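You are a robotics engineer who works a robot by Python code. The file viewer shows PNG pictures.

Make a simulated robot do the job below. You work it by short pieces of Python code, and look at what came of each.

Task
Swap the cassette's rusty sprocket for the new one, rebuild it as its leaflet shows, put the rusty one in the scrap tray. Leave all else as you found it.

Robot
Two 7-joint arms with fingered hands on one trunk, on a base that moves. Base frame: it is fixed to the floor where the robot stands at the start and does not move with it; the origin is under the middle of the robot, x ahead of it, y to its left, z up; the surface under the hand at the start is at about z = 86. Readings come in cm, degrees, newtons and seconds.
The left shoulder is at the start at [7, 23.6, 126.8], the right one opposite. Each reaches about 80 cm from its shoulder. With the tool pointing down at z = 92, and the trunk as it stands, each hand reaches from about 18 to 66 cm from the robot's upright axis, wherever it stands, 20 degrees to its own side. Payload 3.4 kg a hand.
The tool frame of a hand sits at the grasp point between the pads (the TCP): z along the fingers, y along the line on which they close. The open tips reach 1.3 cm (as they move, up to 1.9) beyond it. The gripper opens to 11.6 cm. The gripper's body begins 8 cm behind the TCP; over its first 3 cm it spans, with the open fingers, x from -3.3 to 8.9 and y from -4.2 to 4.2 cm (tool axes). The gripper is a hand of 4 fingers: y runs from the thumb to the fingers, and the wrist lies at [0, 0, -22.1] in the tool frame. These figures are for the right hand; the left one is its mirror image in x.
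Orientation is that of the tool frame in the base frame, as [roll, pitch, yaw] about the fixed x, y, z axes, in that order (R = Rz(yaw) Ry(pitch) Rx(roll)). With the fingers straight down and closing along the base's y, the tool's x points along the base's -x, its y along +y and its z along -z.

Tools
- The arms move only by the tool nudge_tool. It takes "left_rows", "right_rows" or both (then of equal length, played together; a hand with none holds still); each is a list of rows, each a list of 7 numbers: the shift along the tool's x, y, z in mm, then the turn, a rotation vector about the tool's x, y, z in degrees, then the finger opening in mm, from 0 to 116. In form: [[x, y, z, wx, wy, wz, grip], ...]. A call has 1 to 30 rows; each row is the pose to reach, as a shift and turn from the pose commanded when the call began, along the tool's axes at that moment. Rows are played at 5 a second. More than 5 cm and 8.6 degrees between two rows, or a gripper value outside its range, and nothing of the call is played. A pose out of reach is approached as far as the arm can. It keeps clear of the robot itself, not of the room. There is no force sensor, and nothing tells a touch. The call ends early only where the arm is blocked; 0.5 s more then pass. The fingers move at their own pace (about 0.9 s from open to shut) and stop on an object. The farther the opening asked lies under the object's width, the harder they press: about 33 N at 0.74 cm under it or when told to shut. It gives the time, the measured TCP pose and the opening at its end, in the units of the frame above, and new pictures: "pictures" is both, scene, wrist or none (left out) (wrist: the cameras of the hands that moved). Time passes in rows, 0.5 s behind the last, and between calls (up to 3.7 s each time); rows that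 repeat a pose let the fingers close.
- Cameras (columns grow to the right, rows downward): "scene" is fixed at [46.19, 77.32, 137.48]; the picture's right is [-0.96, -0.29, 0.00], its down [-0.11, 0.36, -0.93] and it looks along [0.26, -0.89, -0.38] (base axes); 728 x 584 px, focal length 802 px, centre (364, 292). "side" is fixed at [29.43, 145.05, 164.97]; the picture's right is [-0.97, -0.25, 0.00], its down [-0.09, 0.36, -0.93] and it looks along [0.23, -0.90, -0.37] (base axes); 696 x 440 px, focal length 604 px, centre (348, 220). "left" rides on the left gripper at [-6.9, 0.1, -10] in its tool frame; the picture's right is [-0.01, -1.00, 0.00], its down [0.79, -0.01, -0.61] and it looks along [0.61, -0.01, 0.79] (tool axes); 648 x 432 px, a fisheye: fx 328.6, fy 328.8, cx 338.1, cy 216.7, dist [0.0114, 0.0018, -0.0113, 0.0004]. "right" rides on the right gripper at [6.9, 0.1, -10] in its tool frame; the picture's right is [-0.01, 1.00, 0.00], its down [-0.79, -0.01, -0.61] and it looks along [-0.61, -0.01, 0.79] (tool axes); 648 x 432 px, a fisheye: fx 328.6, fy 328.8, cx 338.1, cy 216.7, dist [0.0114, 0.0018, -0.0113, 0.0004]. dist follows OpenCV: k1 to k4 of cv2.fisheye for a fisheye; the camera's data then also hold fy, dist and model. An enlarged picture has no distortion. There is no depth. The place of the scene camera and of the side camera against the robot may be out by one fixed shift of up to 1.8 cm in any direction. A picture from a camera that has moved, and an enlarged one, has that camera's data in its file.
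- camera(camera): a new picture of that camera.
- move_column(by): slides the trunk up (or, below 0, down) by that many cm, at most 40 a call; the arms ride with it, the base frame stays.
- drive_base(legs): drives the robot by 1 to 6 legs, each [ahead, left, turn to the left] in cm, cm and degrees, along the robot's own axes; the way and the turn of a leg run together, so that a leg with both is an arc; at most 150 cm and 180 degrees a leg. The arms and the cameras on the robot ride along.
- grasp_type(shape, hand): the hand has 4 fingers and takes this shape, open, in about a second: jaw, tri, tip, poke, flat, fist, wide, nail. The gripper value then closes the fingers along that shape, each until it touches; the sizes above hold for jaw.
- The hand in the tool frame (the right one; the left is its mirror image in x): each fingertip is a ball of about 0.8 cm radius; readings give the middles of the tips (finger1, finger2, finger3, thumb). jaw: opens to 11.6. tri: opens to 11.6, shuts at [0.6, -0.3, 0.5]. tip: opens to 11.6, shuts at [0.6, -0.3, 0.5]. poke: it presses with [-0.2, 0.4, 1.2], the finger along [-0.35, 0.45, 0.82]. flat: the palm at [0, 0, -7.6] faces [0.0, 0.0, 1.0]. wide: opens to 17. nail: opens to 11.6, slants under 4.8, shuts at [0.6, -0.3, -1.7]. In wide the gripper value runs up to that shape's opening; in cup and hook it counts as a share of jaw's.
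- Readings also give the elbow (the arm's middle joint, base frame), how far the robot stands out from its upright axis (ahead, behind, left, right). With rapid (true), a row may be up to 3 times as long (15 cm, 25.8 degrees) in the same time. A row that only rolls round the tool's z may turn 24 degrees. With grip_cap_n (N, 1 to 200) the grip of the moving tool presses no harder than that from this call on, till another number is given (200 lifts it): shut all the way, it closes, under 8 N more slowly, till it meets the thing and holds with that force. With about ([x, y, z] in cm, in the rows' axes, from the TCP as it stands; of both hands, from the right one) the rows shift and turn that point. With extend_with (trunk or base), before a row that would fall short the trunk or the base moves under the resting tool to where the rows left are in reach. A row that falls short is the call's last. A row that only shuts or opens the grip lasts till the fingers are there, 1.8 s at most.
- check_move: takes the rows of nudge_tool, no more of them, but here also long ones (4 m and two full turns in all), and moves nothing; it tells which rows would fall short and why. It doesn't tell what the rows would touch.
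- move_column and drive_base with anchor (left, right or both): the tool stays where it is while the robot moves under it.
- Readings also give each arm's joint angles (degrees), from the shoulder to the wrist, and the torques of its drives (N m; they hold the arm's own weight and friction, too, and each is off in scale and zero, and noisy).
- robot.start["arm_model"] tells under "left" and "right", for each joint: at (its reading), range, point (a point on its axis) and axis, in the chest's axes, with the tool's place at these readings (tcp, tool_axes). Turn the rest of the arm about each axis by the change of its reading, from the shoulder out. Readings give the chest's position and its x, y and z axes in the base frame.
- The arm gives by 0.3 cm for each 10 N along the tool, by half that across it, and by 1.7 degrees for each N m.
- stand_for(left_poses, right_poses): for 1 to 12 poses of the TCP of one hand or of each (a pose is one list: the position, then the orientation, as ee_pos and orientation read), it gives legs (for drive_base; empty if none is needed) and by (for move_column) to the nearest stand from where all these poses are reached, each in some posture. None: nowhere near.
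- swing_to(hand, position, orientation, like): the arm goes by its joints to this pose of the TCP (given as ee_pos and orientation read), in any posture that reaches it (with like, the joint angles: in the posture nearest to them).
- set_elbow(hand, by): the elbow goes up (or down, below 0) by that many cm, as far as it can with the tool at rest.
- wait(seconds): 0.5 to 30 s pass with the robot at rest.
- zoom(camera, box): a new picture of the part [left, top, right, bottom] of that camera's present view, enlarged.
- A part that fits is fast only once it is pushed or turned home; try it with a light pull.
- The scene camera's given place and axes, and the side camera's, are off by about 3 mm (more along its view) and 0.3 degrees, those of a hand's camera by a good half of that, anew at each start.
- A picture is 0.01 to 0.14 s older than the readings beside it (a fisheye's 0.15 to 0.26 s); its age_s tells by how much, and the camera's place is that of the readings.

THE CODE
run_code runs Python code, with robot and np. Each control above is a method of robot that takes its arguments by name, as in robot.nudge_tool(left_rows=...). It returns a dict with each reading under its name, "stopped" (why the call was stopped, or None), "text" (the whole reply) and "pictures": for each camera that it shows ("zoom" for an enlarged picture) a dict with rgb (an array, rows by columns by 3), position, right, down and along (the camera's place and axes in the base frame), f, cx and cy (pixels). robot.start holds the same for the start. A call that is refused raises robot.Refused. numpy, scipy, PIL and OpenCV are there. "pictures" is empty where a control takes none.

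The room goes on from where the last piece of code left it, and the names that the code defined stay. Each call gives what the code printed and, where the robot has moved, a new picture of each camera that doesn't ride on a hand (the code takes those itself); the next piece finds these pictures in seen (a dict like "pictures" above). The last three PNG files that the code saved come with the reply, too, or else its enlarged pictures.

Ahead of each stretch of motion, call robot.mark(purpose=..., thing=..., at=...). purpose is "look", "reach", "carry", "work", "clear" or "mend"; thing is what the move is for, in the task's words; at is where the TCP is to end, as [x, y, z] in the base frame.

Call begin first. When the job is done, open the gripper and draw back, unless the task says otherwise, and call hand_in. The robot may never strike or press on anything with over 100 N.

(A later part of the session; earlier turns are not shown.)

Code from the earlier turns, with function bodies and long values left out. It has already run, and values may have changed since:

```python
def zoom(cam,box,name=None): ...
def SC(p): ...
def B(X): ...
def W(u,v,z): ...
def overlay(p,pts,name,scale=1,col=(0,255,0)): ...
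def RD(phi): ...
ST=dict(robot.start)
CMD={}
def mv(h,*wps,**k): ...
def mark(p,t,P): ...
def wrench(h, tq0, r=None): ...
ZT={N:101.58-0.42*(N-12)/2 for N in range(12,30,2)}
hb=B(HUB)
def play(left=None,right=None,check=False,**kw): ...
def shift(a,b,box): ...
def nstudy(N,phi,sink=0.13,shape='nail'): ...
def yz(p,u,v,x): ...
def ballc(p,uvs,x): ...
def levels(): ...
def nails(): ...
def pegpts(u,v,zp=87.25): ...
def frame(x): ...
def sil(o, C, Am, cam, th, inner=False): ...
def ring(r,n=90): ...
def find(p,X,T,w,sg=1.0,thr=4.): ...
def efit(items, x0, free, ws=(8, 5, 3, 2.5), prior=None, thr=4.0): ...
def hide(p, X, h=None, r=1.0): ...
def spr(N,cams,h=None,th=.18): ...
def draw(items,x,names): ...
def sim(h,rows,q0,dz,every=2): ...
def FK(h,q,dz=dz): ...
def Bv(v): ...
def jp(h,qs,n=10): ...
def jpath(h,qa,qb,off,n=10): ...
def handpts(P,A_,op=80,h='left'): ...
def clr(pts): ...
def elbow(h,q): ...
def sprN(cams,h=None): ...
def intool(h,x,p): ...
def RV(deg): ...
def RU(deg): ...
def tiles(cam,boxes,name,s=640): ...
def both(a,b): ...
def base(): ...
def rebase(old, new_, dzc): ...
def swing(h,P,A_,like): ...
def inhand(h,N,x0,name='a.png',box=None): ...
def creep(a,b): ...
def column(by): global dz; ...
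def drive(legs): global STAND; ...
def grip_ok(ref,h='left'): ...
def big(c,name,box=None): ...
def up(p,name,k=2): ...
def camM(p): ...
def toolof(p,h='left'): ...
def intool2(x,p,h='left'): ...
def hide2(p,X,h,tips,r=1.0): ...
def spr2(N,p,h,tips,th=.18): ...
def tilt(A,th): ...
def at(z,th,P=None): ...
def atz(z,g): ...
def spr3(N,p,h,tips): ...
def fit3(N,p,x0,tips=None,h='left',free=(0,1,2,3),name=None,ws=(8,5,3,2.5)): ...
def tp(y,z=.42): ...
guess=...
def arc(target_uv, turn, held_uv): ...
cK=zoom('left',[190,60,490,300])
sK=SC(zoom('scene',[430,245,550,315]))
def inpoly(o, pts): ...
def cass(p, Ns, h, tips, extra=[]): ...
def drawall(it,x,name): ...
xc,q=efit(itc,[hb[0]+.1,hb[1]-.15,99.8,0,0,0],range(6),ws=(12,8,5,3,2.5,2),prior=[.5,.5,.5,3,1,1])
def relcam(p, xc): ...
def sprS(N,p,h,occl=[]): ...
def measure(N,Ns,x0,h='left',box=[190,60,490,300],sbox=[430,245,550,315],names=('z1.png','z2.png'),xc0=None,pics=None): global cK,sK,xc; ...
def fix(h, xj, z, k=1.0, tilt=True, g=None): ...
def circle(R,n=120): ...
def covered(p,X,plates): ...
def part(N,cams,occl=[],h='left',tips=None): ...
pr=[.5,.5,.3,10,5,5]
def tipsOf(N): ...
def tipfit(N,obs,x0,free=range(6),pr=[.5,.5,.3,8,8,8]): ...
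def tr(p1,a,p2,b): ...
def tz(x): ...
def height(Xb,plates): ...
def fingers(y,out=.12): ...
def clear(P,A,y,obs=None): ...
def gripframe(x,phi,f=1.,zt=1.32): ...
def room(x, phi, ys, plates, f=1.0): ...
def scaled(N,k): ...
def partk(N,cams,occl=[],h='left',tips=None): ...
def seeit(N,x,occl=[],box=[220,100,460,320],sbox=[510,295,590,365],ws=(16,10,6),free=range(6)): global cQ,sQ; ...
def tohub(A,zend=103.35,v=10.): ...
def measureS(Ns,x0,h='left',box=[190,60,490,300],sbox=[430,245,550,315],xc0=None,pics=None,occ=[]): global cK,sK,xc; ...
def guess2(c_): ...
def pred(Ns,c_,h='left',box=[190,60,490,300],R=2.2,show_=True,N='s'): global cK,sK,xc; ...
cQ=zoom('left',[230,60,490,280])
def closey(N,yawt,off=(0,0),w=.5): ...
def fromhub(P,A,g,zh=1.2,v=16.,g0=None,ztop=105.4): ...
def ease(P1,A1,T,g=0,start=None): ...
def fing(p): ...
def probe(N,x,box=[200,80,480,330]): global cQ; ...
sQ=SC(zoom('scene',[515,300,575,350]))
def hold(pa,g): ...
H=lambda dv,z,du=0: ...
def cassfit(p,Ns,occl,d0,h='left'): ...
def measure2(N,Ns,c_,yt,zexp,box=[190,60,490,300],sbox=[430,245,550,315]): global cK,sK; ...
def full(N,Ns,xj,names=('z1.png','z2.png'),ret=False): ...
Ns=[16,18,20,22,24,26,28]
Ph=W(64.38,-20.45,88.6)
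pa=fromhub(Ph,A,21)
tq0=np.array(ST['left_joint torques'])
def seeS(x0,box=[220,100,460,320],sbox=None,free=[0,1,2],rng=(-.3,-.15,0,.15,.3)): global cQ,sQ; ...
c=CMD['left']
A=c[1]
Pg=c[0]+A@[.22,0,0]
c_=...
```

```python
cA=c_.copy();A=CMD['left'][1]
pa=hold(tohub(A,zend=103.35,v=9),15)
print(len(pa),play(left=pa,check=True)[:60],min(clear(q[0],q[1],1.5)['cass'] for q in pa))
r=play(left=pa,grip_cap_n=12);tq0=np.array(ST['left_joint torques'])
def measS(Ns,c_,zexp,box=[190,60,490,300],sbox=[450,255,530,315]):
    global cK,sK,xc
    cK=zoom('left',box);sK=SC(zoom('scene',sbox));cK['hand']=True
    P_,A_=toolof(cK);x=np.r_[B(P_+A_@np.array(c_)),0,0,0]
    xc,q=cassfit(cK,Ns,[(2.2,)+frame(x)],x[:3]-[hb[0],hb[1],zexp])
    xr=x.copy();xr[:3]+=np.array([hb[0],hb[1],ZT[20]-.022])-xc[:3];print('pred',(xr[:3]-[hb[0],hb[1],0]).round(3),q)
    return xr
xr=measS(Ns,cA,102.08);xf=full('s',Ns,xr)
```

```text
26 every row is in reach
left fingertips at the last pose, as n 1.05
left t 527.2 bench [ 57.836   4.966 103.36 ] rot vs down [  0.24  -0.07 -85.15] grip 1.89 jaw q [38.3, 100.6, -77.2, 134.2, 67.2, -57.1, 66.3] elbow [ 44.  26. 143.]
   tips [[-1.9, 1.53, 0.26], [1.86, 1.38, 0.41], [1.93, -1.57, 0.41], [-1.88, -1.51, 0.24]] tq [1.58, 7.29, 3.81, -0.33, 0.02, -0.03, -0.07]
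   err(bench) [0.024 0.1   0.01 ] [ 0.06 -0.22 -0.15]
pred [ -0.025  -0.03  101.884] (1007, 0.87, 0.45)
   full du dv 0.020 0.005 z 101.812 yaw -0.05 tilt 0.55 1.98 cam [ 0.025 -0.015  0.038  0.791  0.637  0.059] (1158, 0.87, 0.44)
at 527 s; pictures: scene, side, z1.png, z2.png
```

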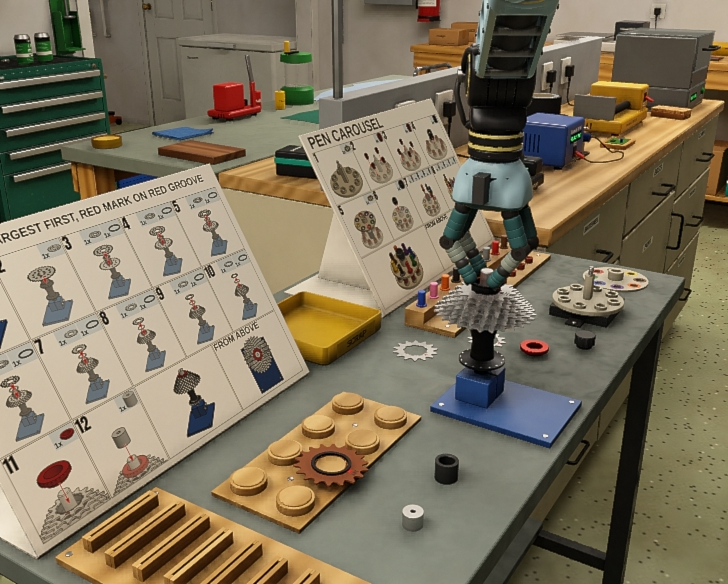

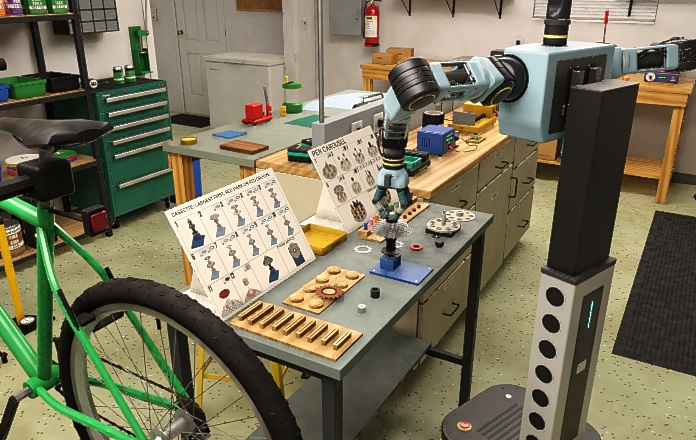

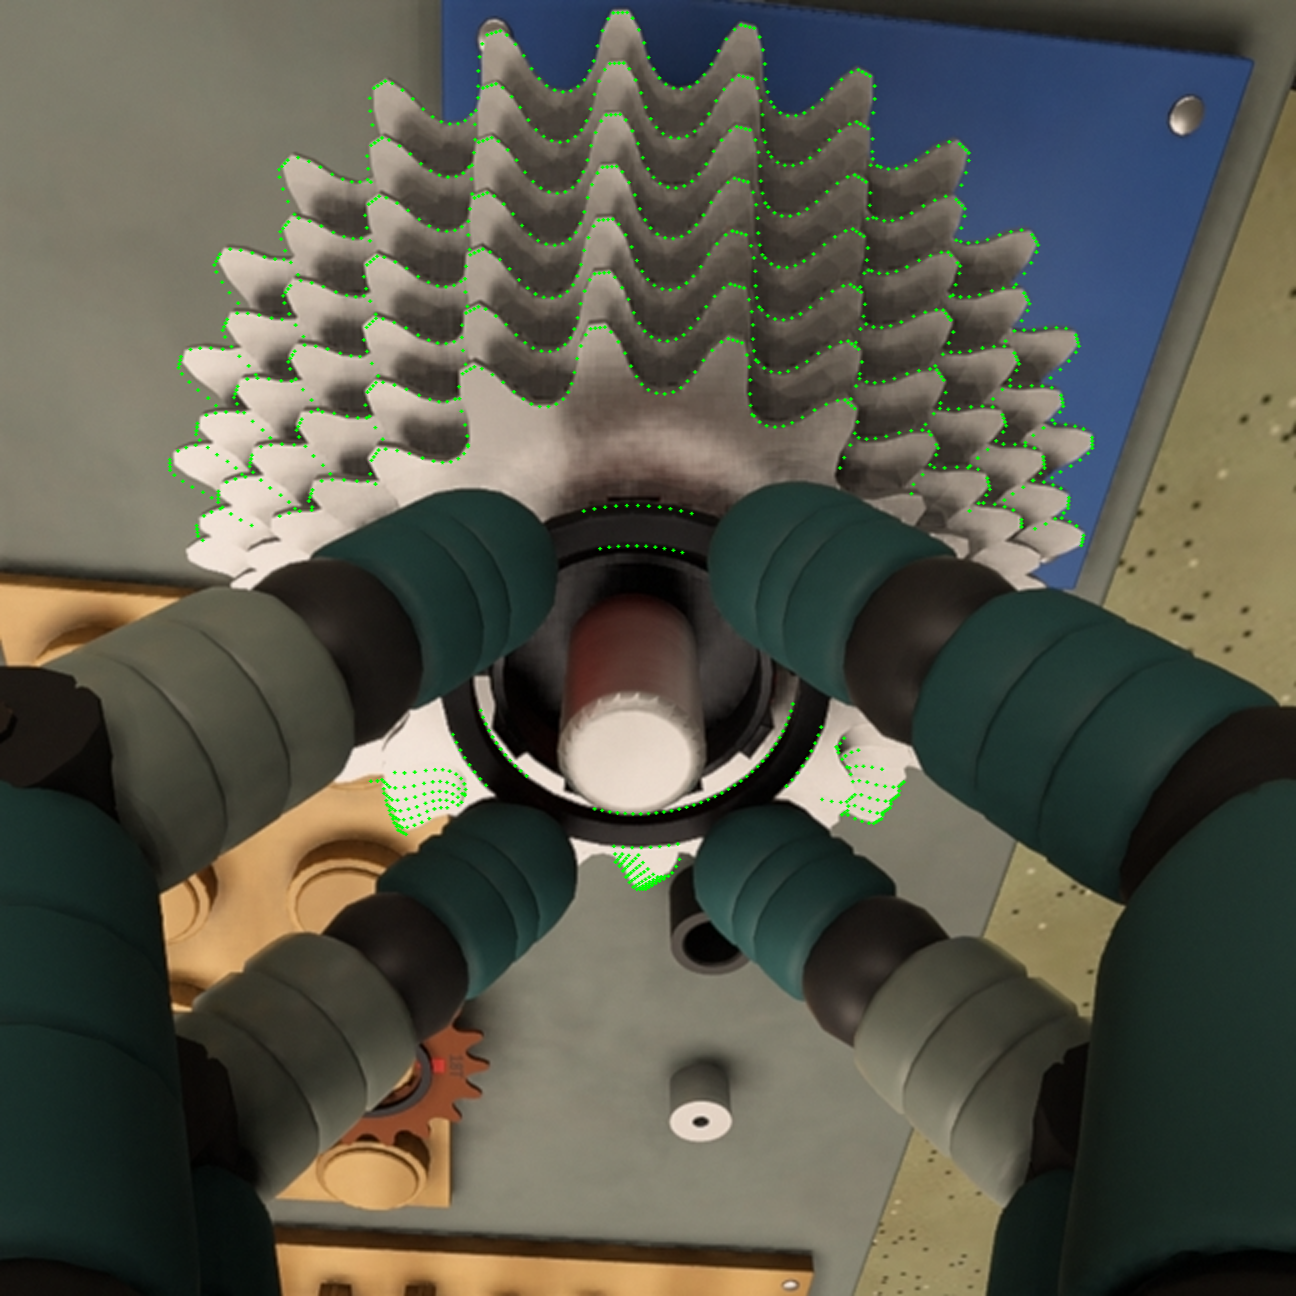

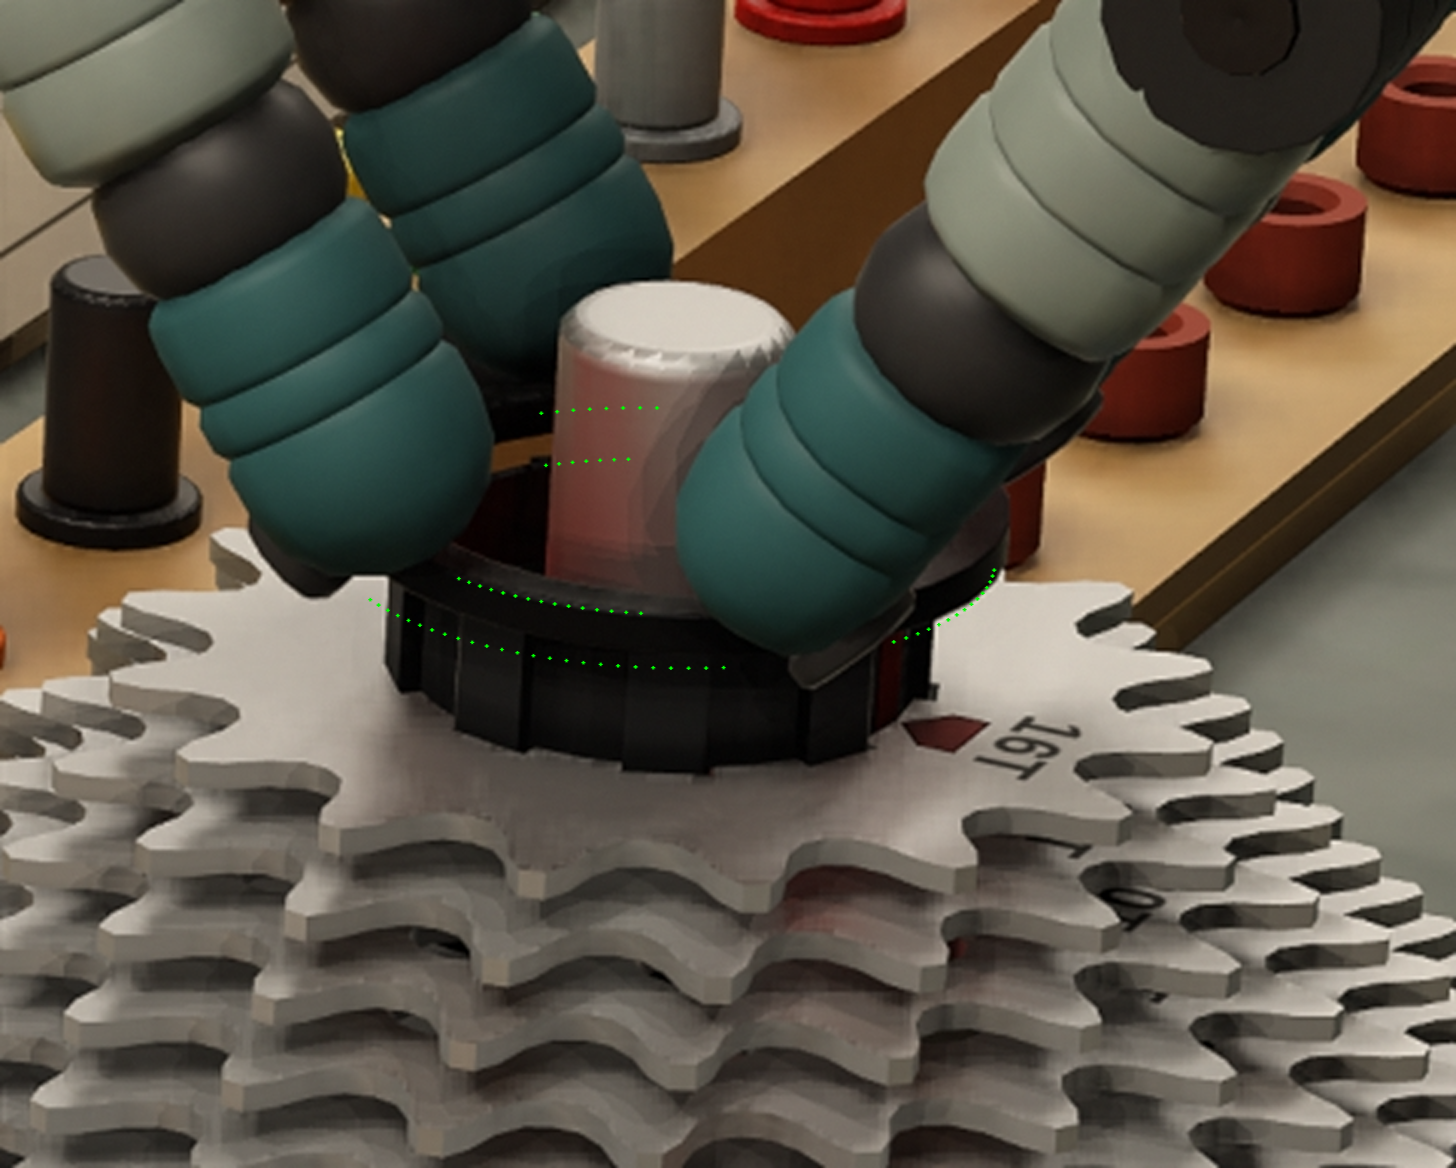

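```python
mark('work','spacer',W(hb[0],hb[1],102.6))
c=CMD['left'];P=c[0]+W(.03,.03,0)
r=play(left=hold(mv('left',(P-[0,0,.1],c[1],15,1.),(P-[0,0,.72],c[1],15,1.2),blend=1),15),grip_cap_n=12);print(wrench('left',tq0))
xr=measS(Ns,cA,101.35)
def gam(p,name,g=.5,k=2):
    from PIL import Image
    a=(np.clip(p['rgb']/255.,0,1)**g*255).astype(np.uint8);Image.fromarray(a).resize((a.shape[1]*k,a.shape[0]*k),Image.LANCZOS).save(name)
gam(cK,'z1.png');gam(sK,'z2.png')
```

```text
left t 528.4 bench [ 57.843   4.979 102.66 ] rot vs down [  0.16   0.01 -85.15] grip 1.86 jaw q [37.7, 99.8, -77.7, 133.3, 66.3, -56.4, 66.5] elbow [ 44.  26. 142.]
   tips [[-1.9, 1.53, 0.26], [1.86, 1.38, 0.41], [1.93, -1.57, 0.41], [-1.88, -1.51, 0.24]] tq [2.32, 6.91, 3.38, -0.26, -0.07, -0.18, 0.04]
   err(bench) [0.001 0.082 0.03 ] [ 0.08 -0.12 -0.15]
[ 0.19 -0.42 -0.19  0.21  0.04  0.09]
pred [ -0.      0.053 101.207] (922, 0.87, 0.41)
at 528 s; pictures: scene, side, z1.png, z2.png
```

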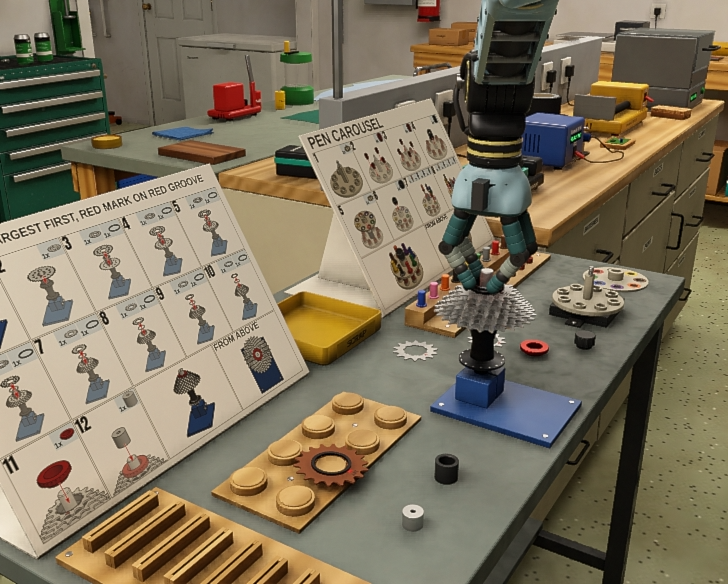

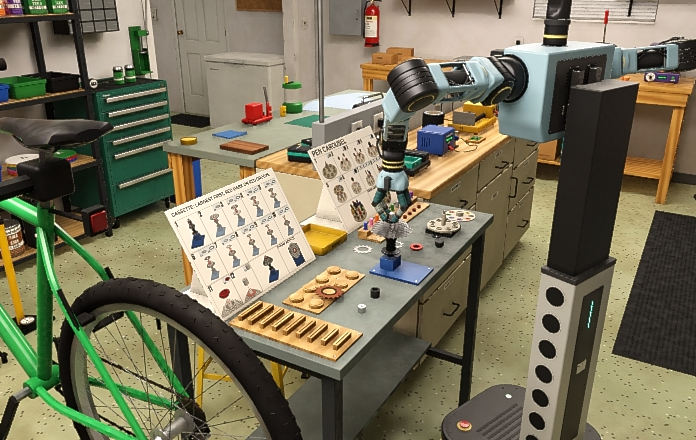

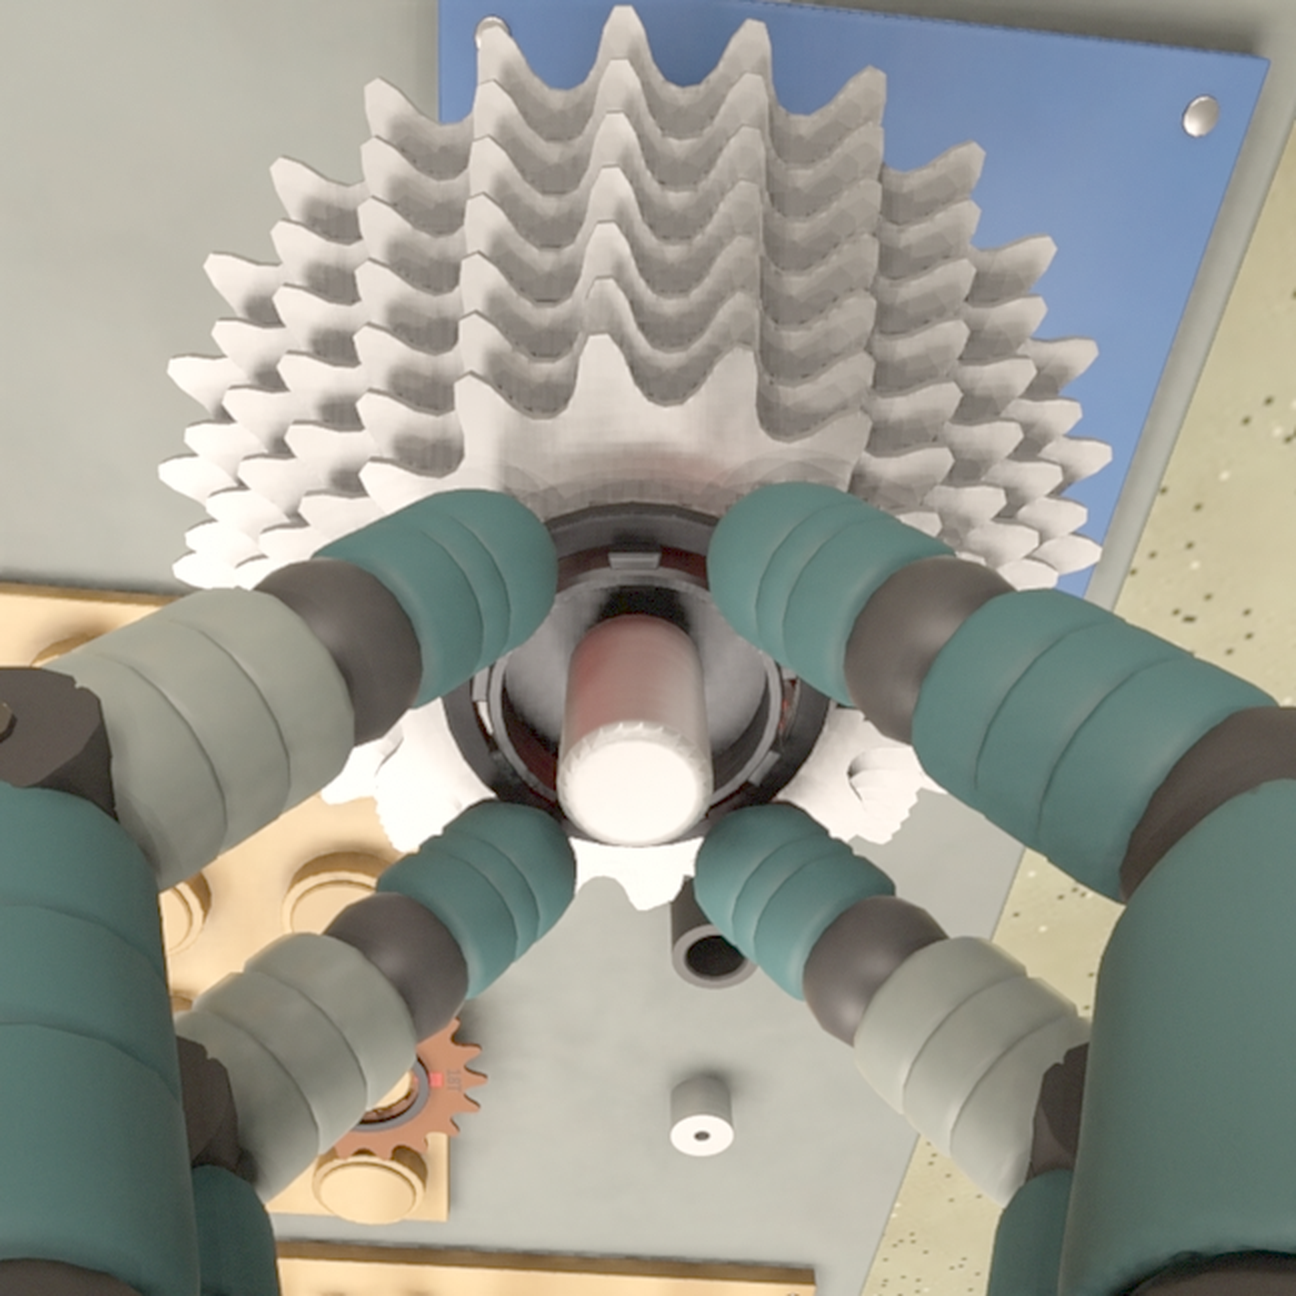

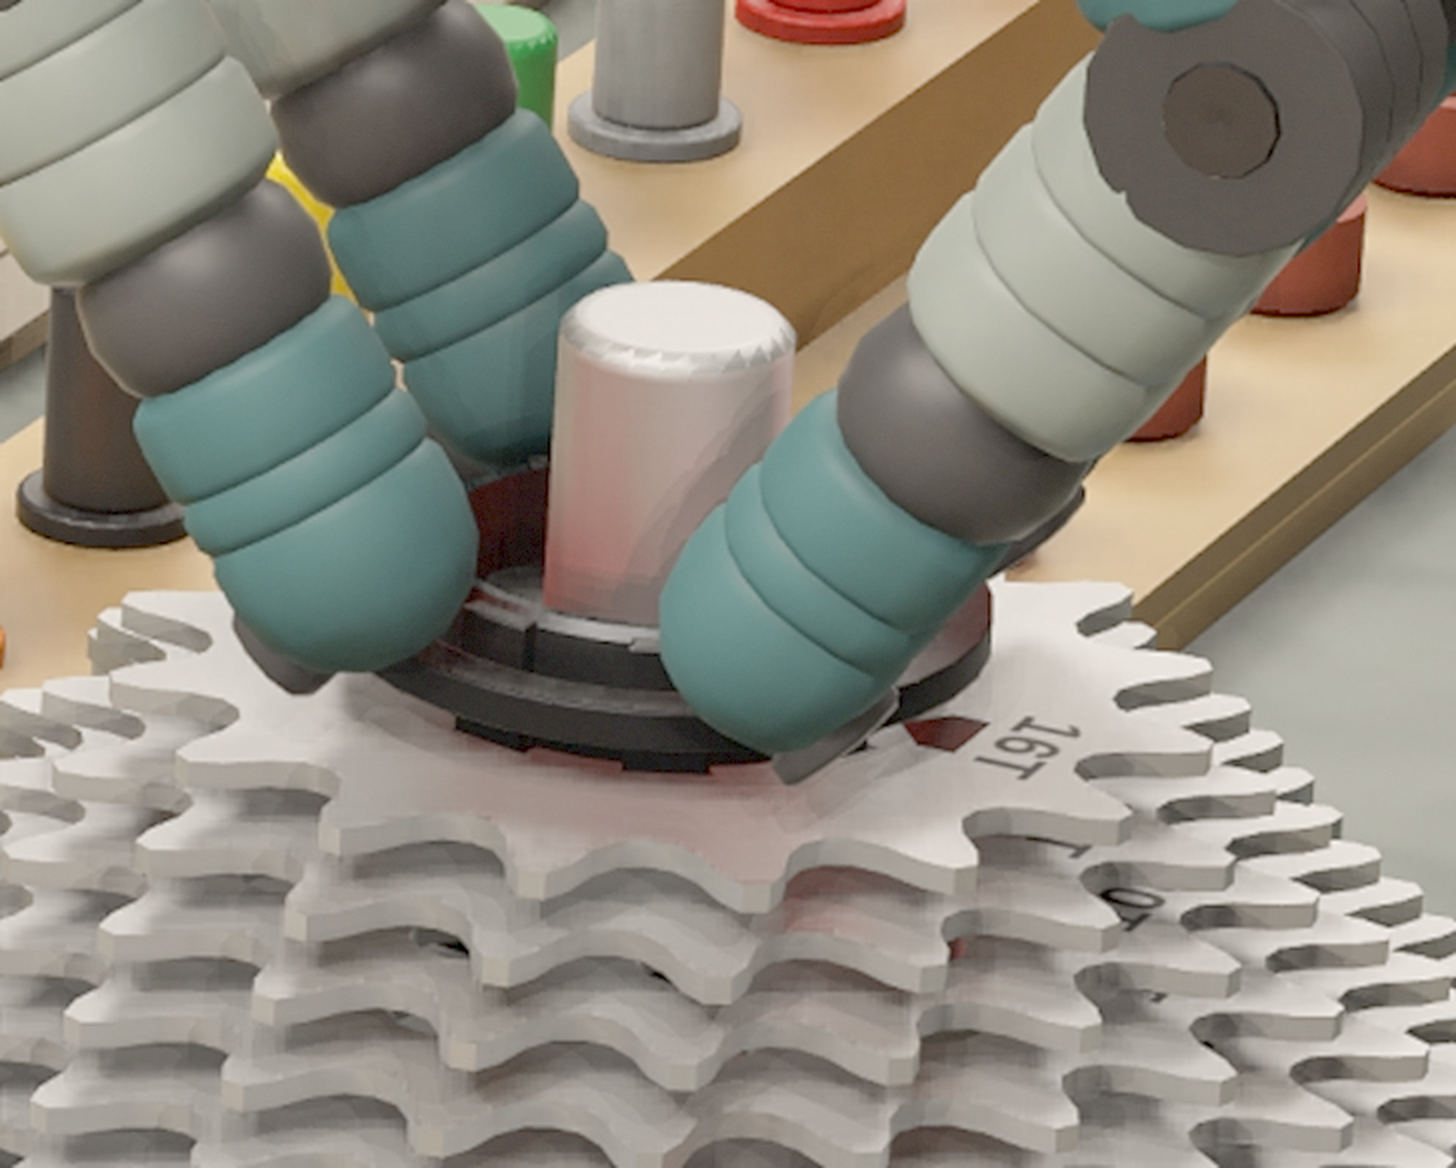

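```python
c=CMD['left'];mark('clear','spacer',c[0]+[0,0,2.8])
r=play(left=[[c[0],c[1],21],[c[0]+[0,0,.1],c[1],25]],grip_cap_n=12)
A=RD(271.7);Ph=W(71.3,-3.12,88.6)
pa=fromhub(Ph,A,43)
print(len(pa),play(left=pa,check=True)[:60],[clear(q[0],q[1],q[2]/20+.8)['cass'] for q in pa])
mark('reach','14T sprocket',Ph-[0,0,1.3])
r=play(left=pa,grip_cap_n=12);tq0=np.array(ST['left_joint torques'])
x14,c_=seeit(14,[71.36,-3.07,85.99,-11.1,0,0],sbox=None)
sK=SC(zoom('scene',[450,255,530,315]));it=part('s',[sK],h=None);xs=[hb[0],hb[1],100.96,0,0,0];o=it(xs)[0]
from PIL import Image
sg=dict(sK);sg['rgb']=(np.clip(sK['rgb']/255.,0,1)**.55*255).astype(np.uint8);overlay(sg,o[1][o[3]],'z2.png',2)
```

```text
left t 530.1 bench [ 57.793   5.006 102.58 ] rot vs down [  0.16   0.01 -85.15] grip 2.56 jaw q [37.7, 99.7, -77.7, 133.4, 66.1, -56.5, 66.8] elbow [ 44.  25. 142.]
   tips [[-1.97, 2.06, 0.38], [1.87, 1.98, 0.41], [1.89, -2.09, 0.57], [-1.9, -2.06, 0.44]] tq [3.04, 6.39, 4.24, -0.17, -0.03, -0.2, -0.06]
   err(bench) [-0.048  0.11  -0.15 ] [ 0.08 -0.12 -0.15]
15 every row is in reach
left fingertips at the last pose, as n [0.77, 1.73, 2.76, 3.24, 3.0, 2.13, 1.73, 2.7, 2.19, 2.3, 2.8, 3.94, 4.95, 5.55, 5.73]
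left t 533.6 bench [71.338 -3.234 88.57 ] rot vs down [ -0.     0.16 -88.45] grip 4.25 jaw q [38.8, 55.0, -75.1, 82.7, 63.3, -59.4, 52.7] elbow [ 53.  15. 127.]
   tips [[-1.94, 3.05, 0.4], [1.92, 2.93, 0.35], [1.94, -2.89, 0.51], [-1.97, -2.91, 0.5]] tq [8.0, 5.45, 4.4, 0.03, -0.18, -0.03, -0.04]
   err(bench) [ 0.038 -0.114 -0.03 ] [ 0.12  0.07 -0.15]
[ 71.34  -2.9   85.9  -11.06  -0.07  -0.2 ] (240, 0.96, 0.27) tool [ 0.272 -0.03   2.582] yaw -77.4 normal [0.004 0.   ]
at 534 s; pictures: scene, side, z1.png, z2.png
```

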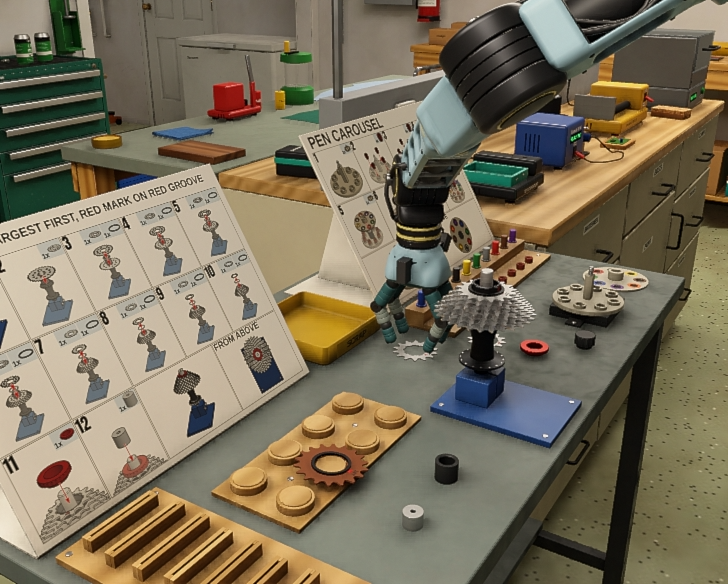

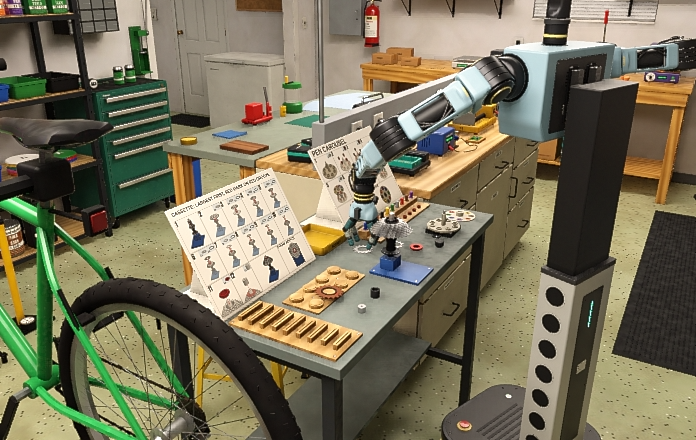

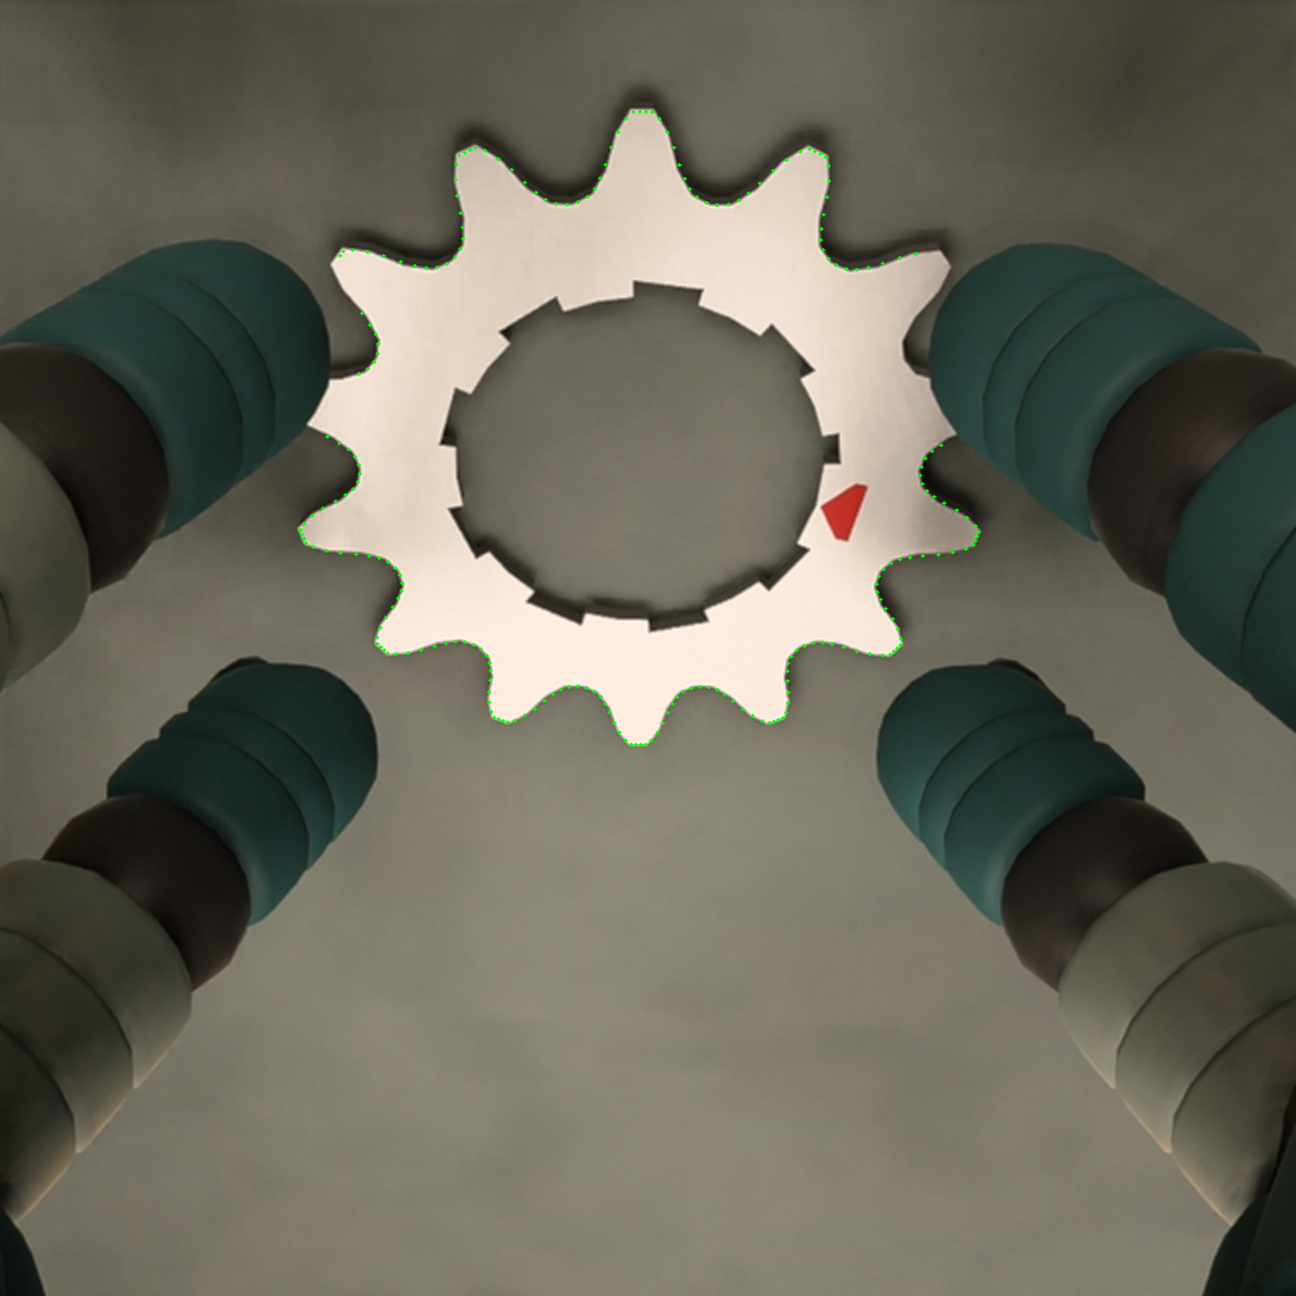

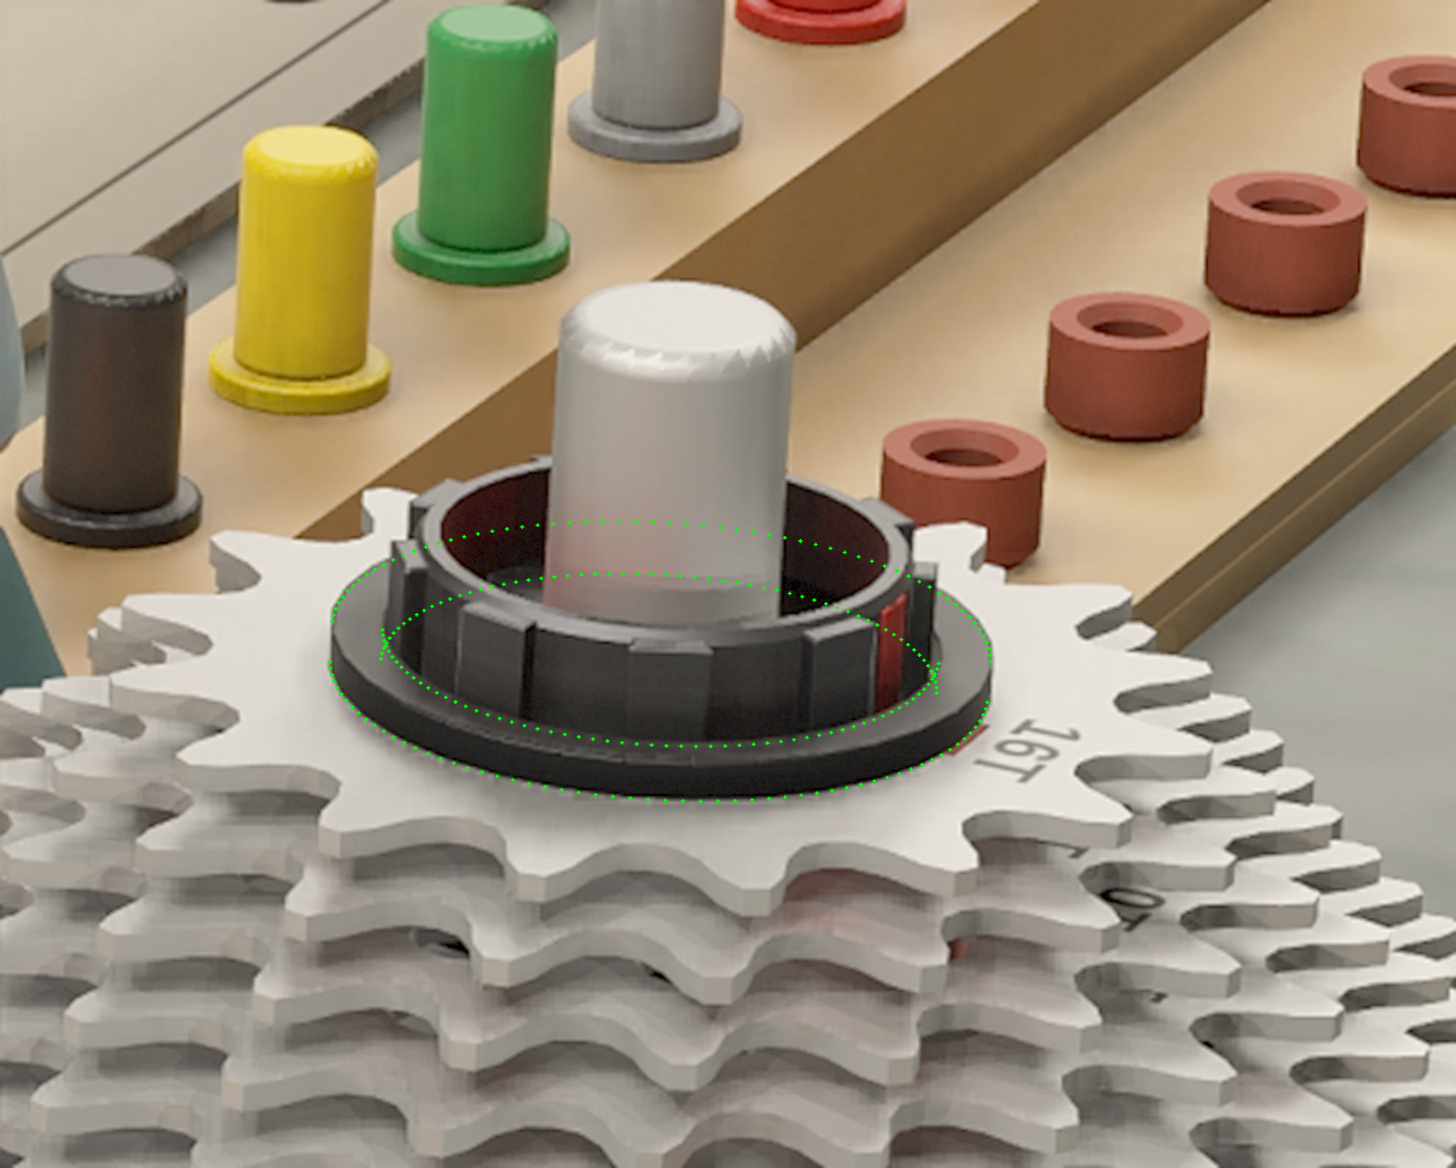

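```python
c=CMD['left'];A=c[1];Pg=c[0]+A@(c_-[.09,.01,1.02]);print(B(Pg))
r=play(left=hold(mv('left',(Pg+[0,0,.85],A,43,2.5),(Pg,A,43,2),blend=2),43),grip_cap_n=12);print(wrench('left',tq0))
x14,c_=probe(14,x14)
if abs(c_[0]-.09)<.13 and abs(c_[1])<.15 and c_[2]<1.39:
    r=play(left=[[Pg,A,g] for g in (39,35,35,35)],grip_cap_n=12);x14,c_=probe(14,x14)
    mark('carry','14T sprocket',W(hb[0],hb[1],102.5))
    r=play(left=ease(Pg+[0,0,1.3],A,1.0,35),grip_cap_n=12);x14,c_=probe(14,guess(c_,-77.4))
sQ=SC(zoom('scene',[385,320,445,370]));up(sQ,'z2.png')
```

```text
[71.254 -2.939 87.038]
left t 534.9 bench [71.267 -2.942 87.4  ] rot vs down [ -0.08   0.23 -88.45] grip 4.31 jaw q [38.0, 53.4, -75.2, 79.7, 63.4, -58.0, 51.4] elbow [ 53.  15. 127.]
   tips [[-1.94, 3.05, 0.4], [1.92, 2.93, 0.35], [1.94, -2.89, 0.51], [-1.9, -2.89, 0.31]] tq [5.58, 4.49, 2.18, -0.09, -0.05, 0.17, 0.01]
   err(bench) [ 0.013 -0.003  0.362] [ 0.15  0.17 -0.15]
[-0.16 -1.01 -7.66  0.02 -0.1   0.04]
t 534.9 open 4.31 tool [0.107 0.042 1.34 ] yaw -77.41 n [ 0.004 -0.   ] (205, 0.99, 0.25) [(188.3, 171.5), (208.2, 346.3), (419.2, 347.4), (441.2, 173.3)]
left t 536.1 bench [71.232 -2.963 87.38 ] rot vs down [  0.15   0.16 -88.45] grip 3.72 jaw q [38.0, 53.5, -75.3, 79.9, 63.1, -58.0, 51.7] elbow [ 53.  15. 127.]
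   tips [[-1.87, 2.4, 0.42], [1.88, 2.59, 0.36], [1.9, -2.59, 0.36], [-1.91, -2.44, 0.41]] tq [5.98, 4.34, 2.52, -0.48, -0.21, 0.15, -0.06]
   err(bench) [-0.023 -0.023  0.342] [ 0.19 -0.05 -0.15]
t 536.1 open 3.72 tool [0.125 0.033 1.317] yaw -77.42 n [0.005 0.002] (173, 0.97, 0.26) [(211.6, 172.4), (226.8, 347.5), (404.6, 348.4), (420.8, 173.4)]
left t 537.7 bench [71.23  -2.994 88.18 ] rot vs down [  0.08   0.08 -88.45] grip 3.61 jaw q [38.3, 55.0, -74.8, 82.5, 63.1, -59.1, 52.5] elbow [ 53.  15. 127.]
   tips [[-1.87, 2.4, 0.42], [1.88, 2.59, 0.36], [1.9, -2.59, 0.36], [-1.91, -2.44, 0.41]] tq [8.01, 5.75, 4.72, 0.56, -0.05, -0.14, -0.06]
   err(bench) [-0.024 -0.055 -0.158] [ 0.1  -0.02 -0.15]
t 537.7 open 3.61 tool [0.121 0.028 1.354] yaw -77.49 n [0.005 0.001] (170, 0.96, 0.26) [(212.0, 172.3), (227.4, 347.2), (404.9, 348.3), (416.6, 171.5)]
at 538 s; pictures: scene, side, z1.png, z2.png
```

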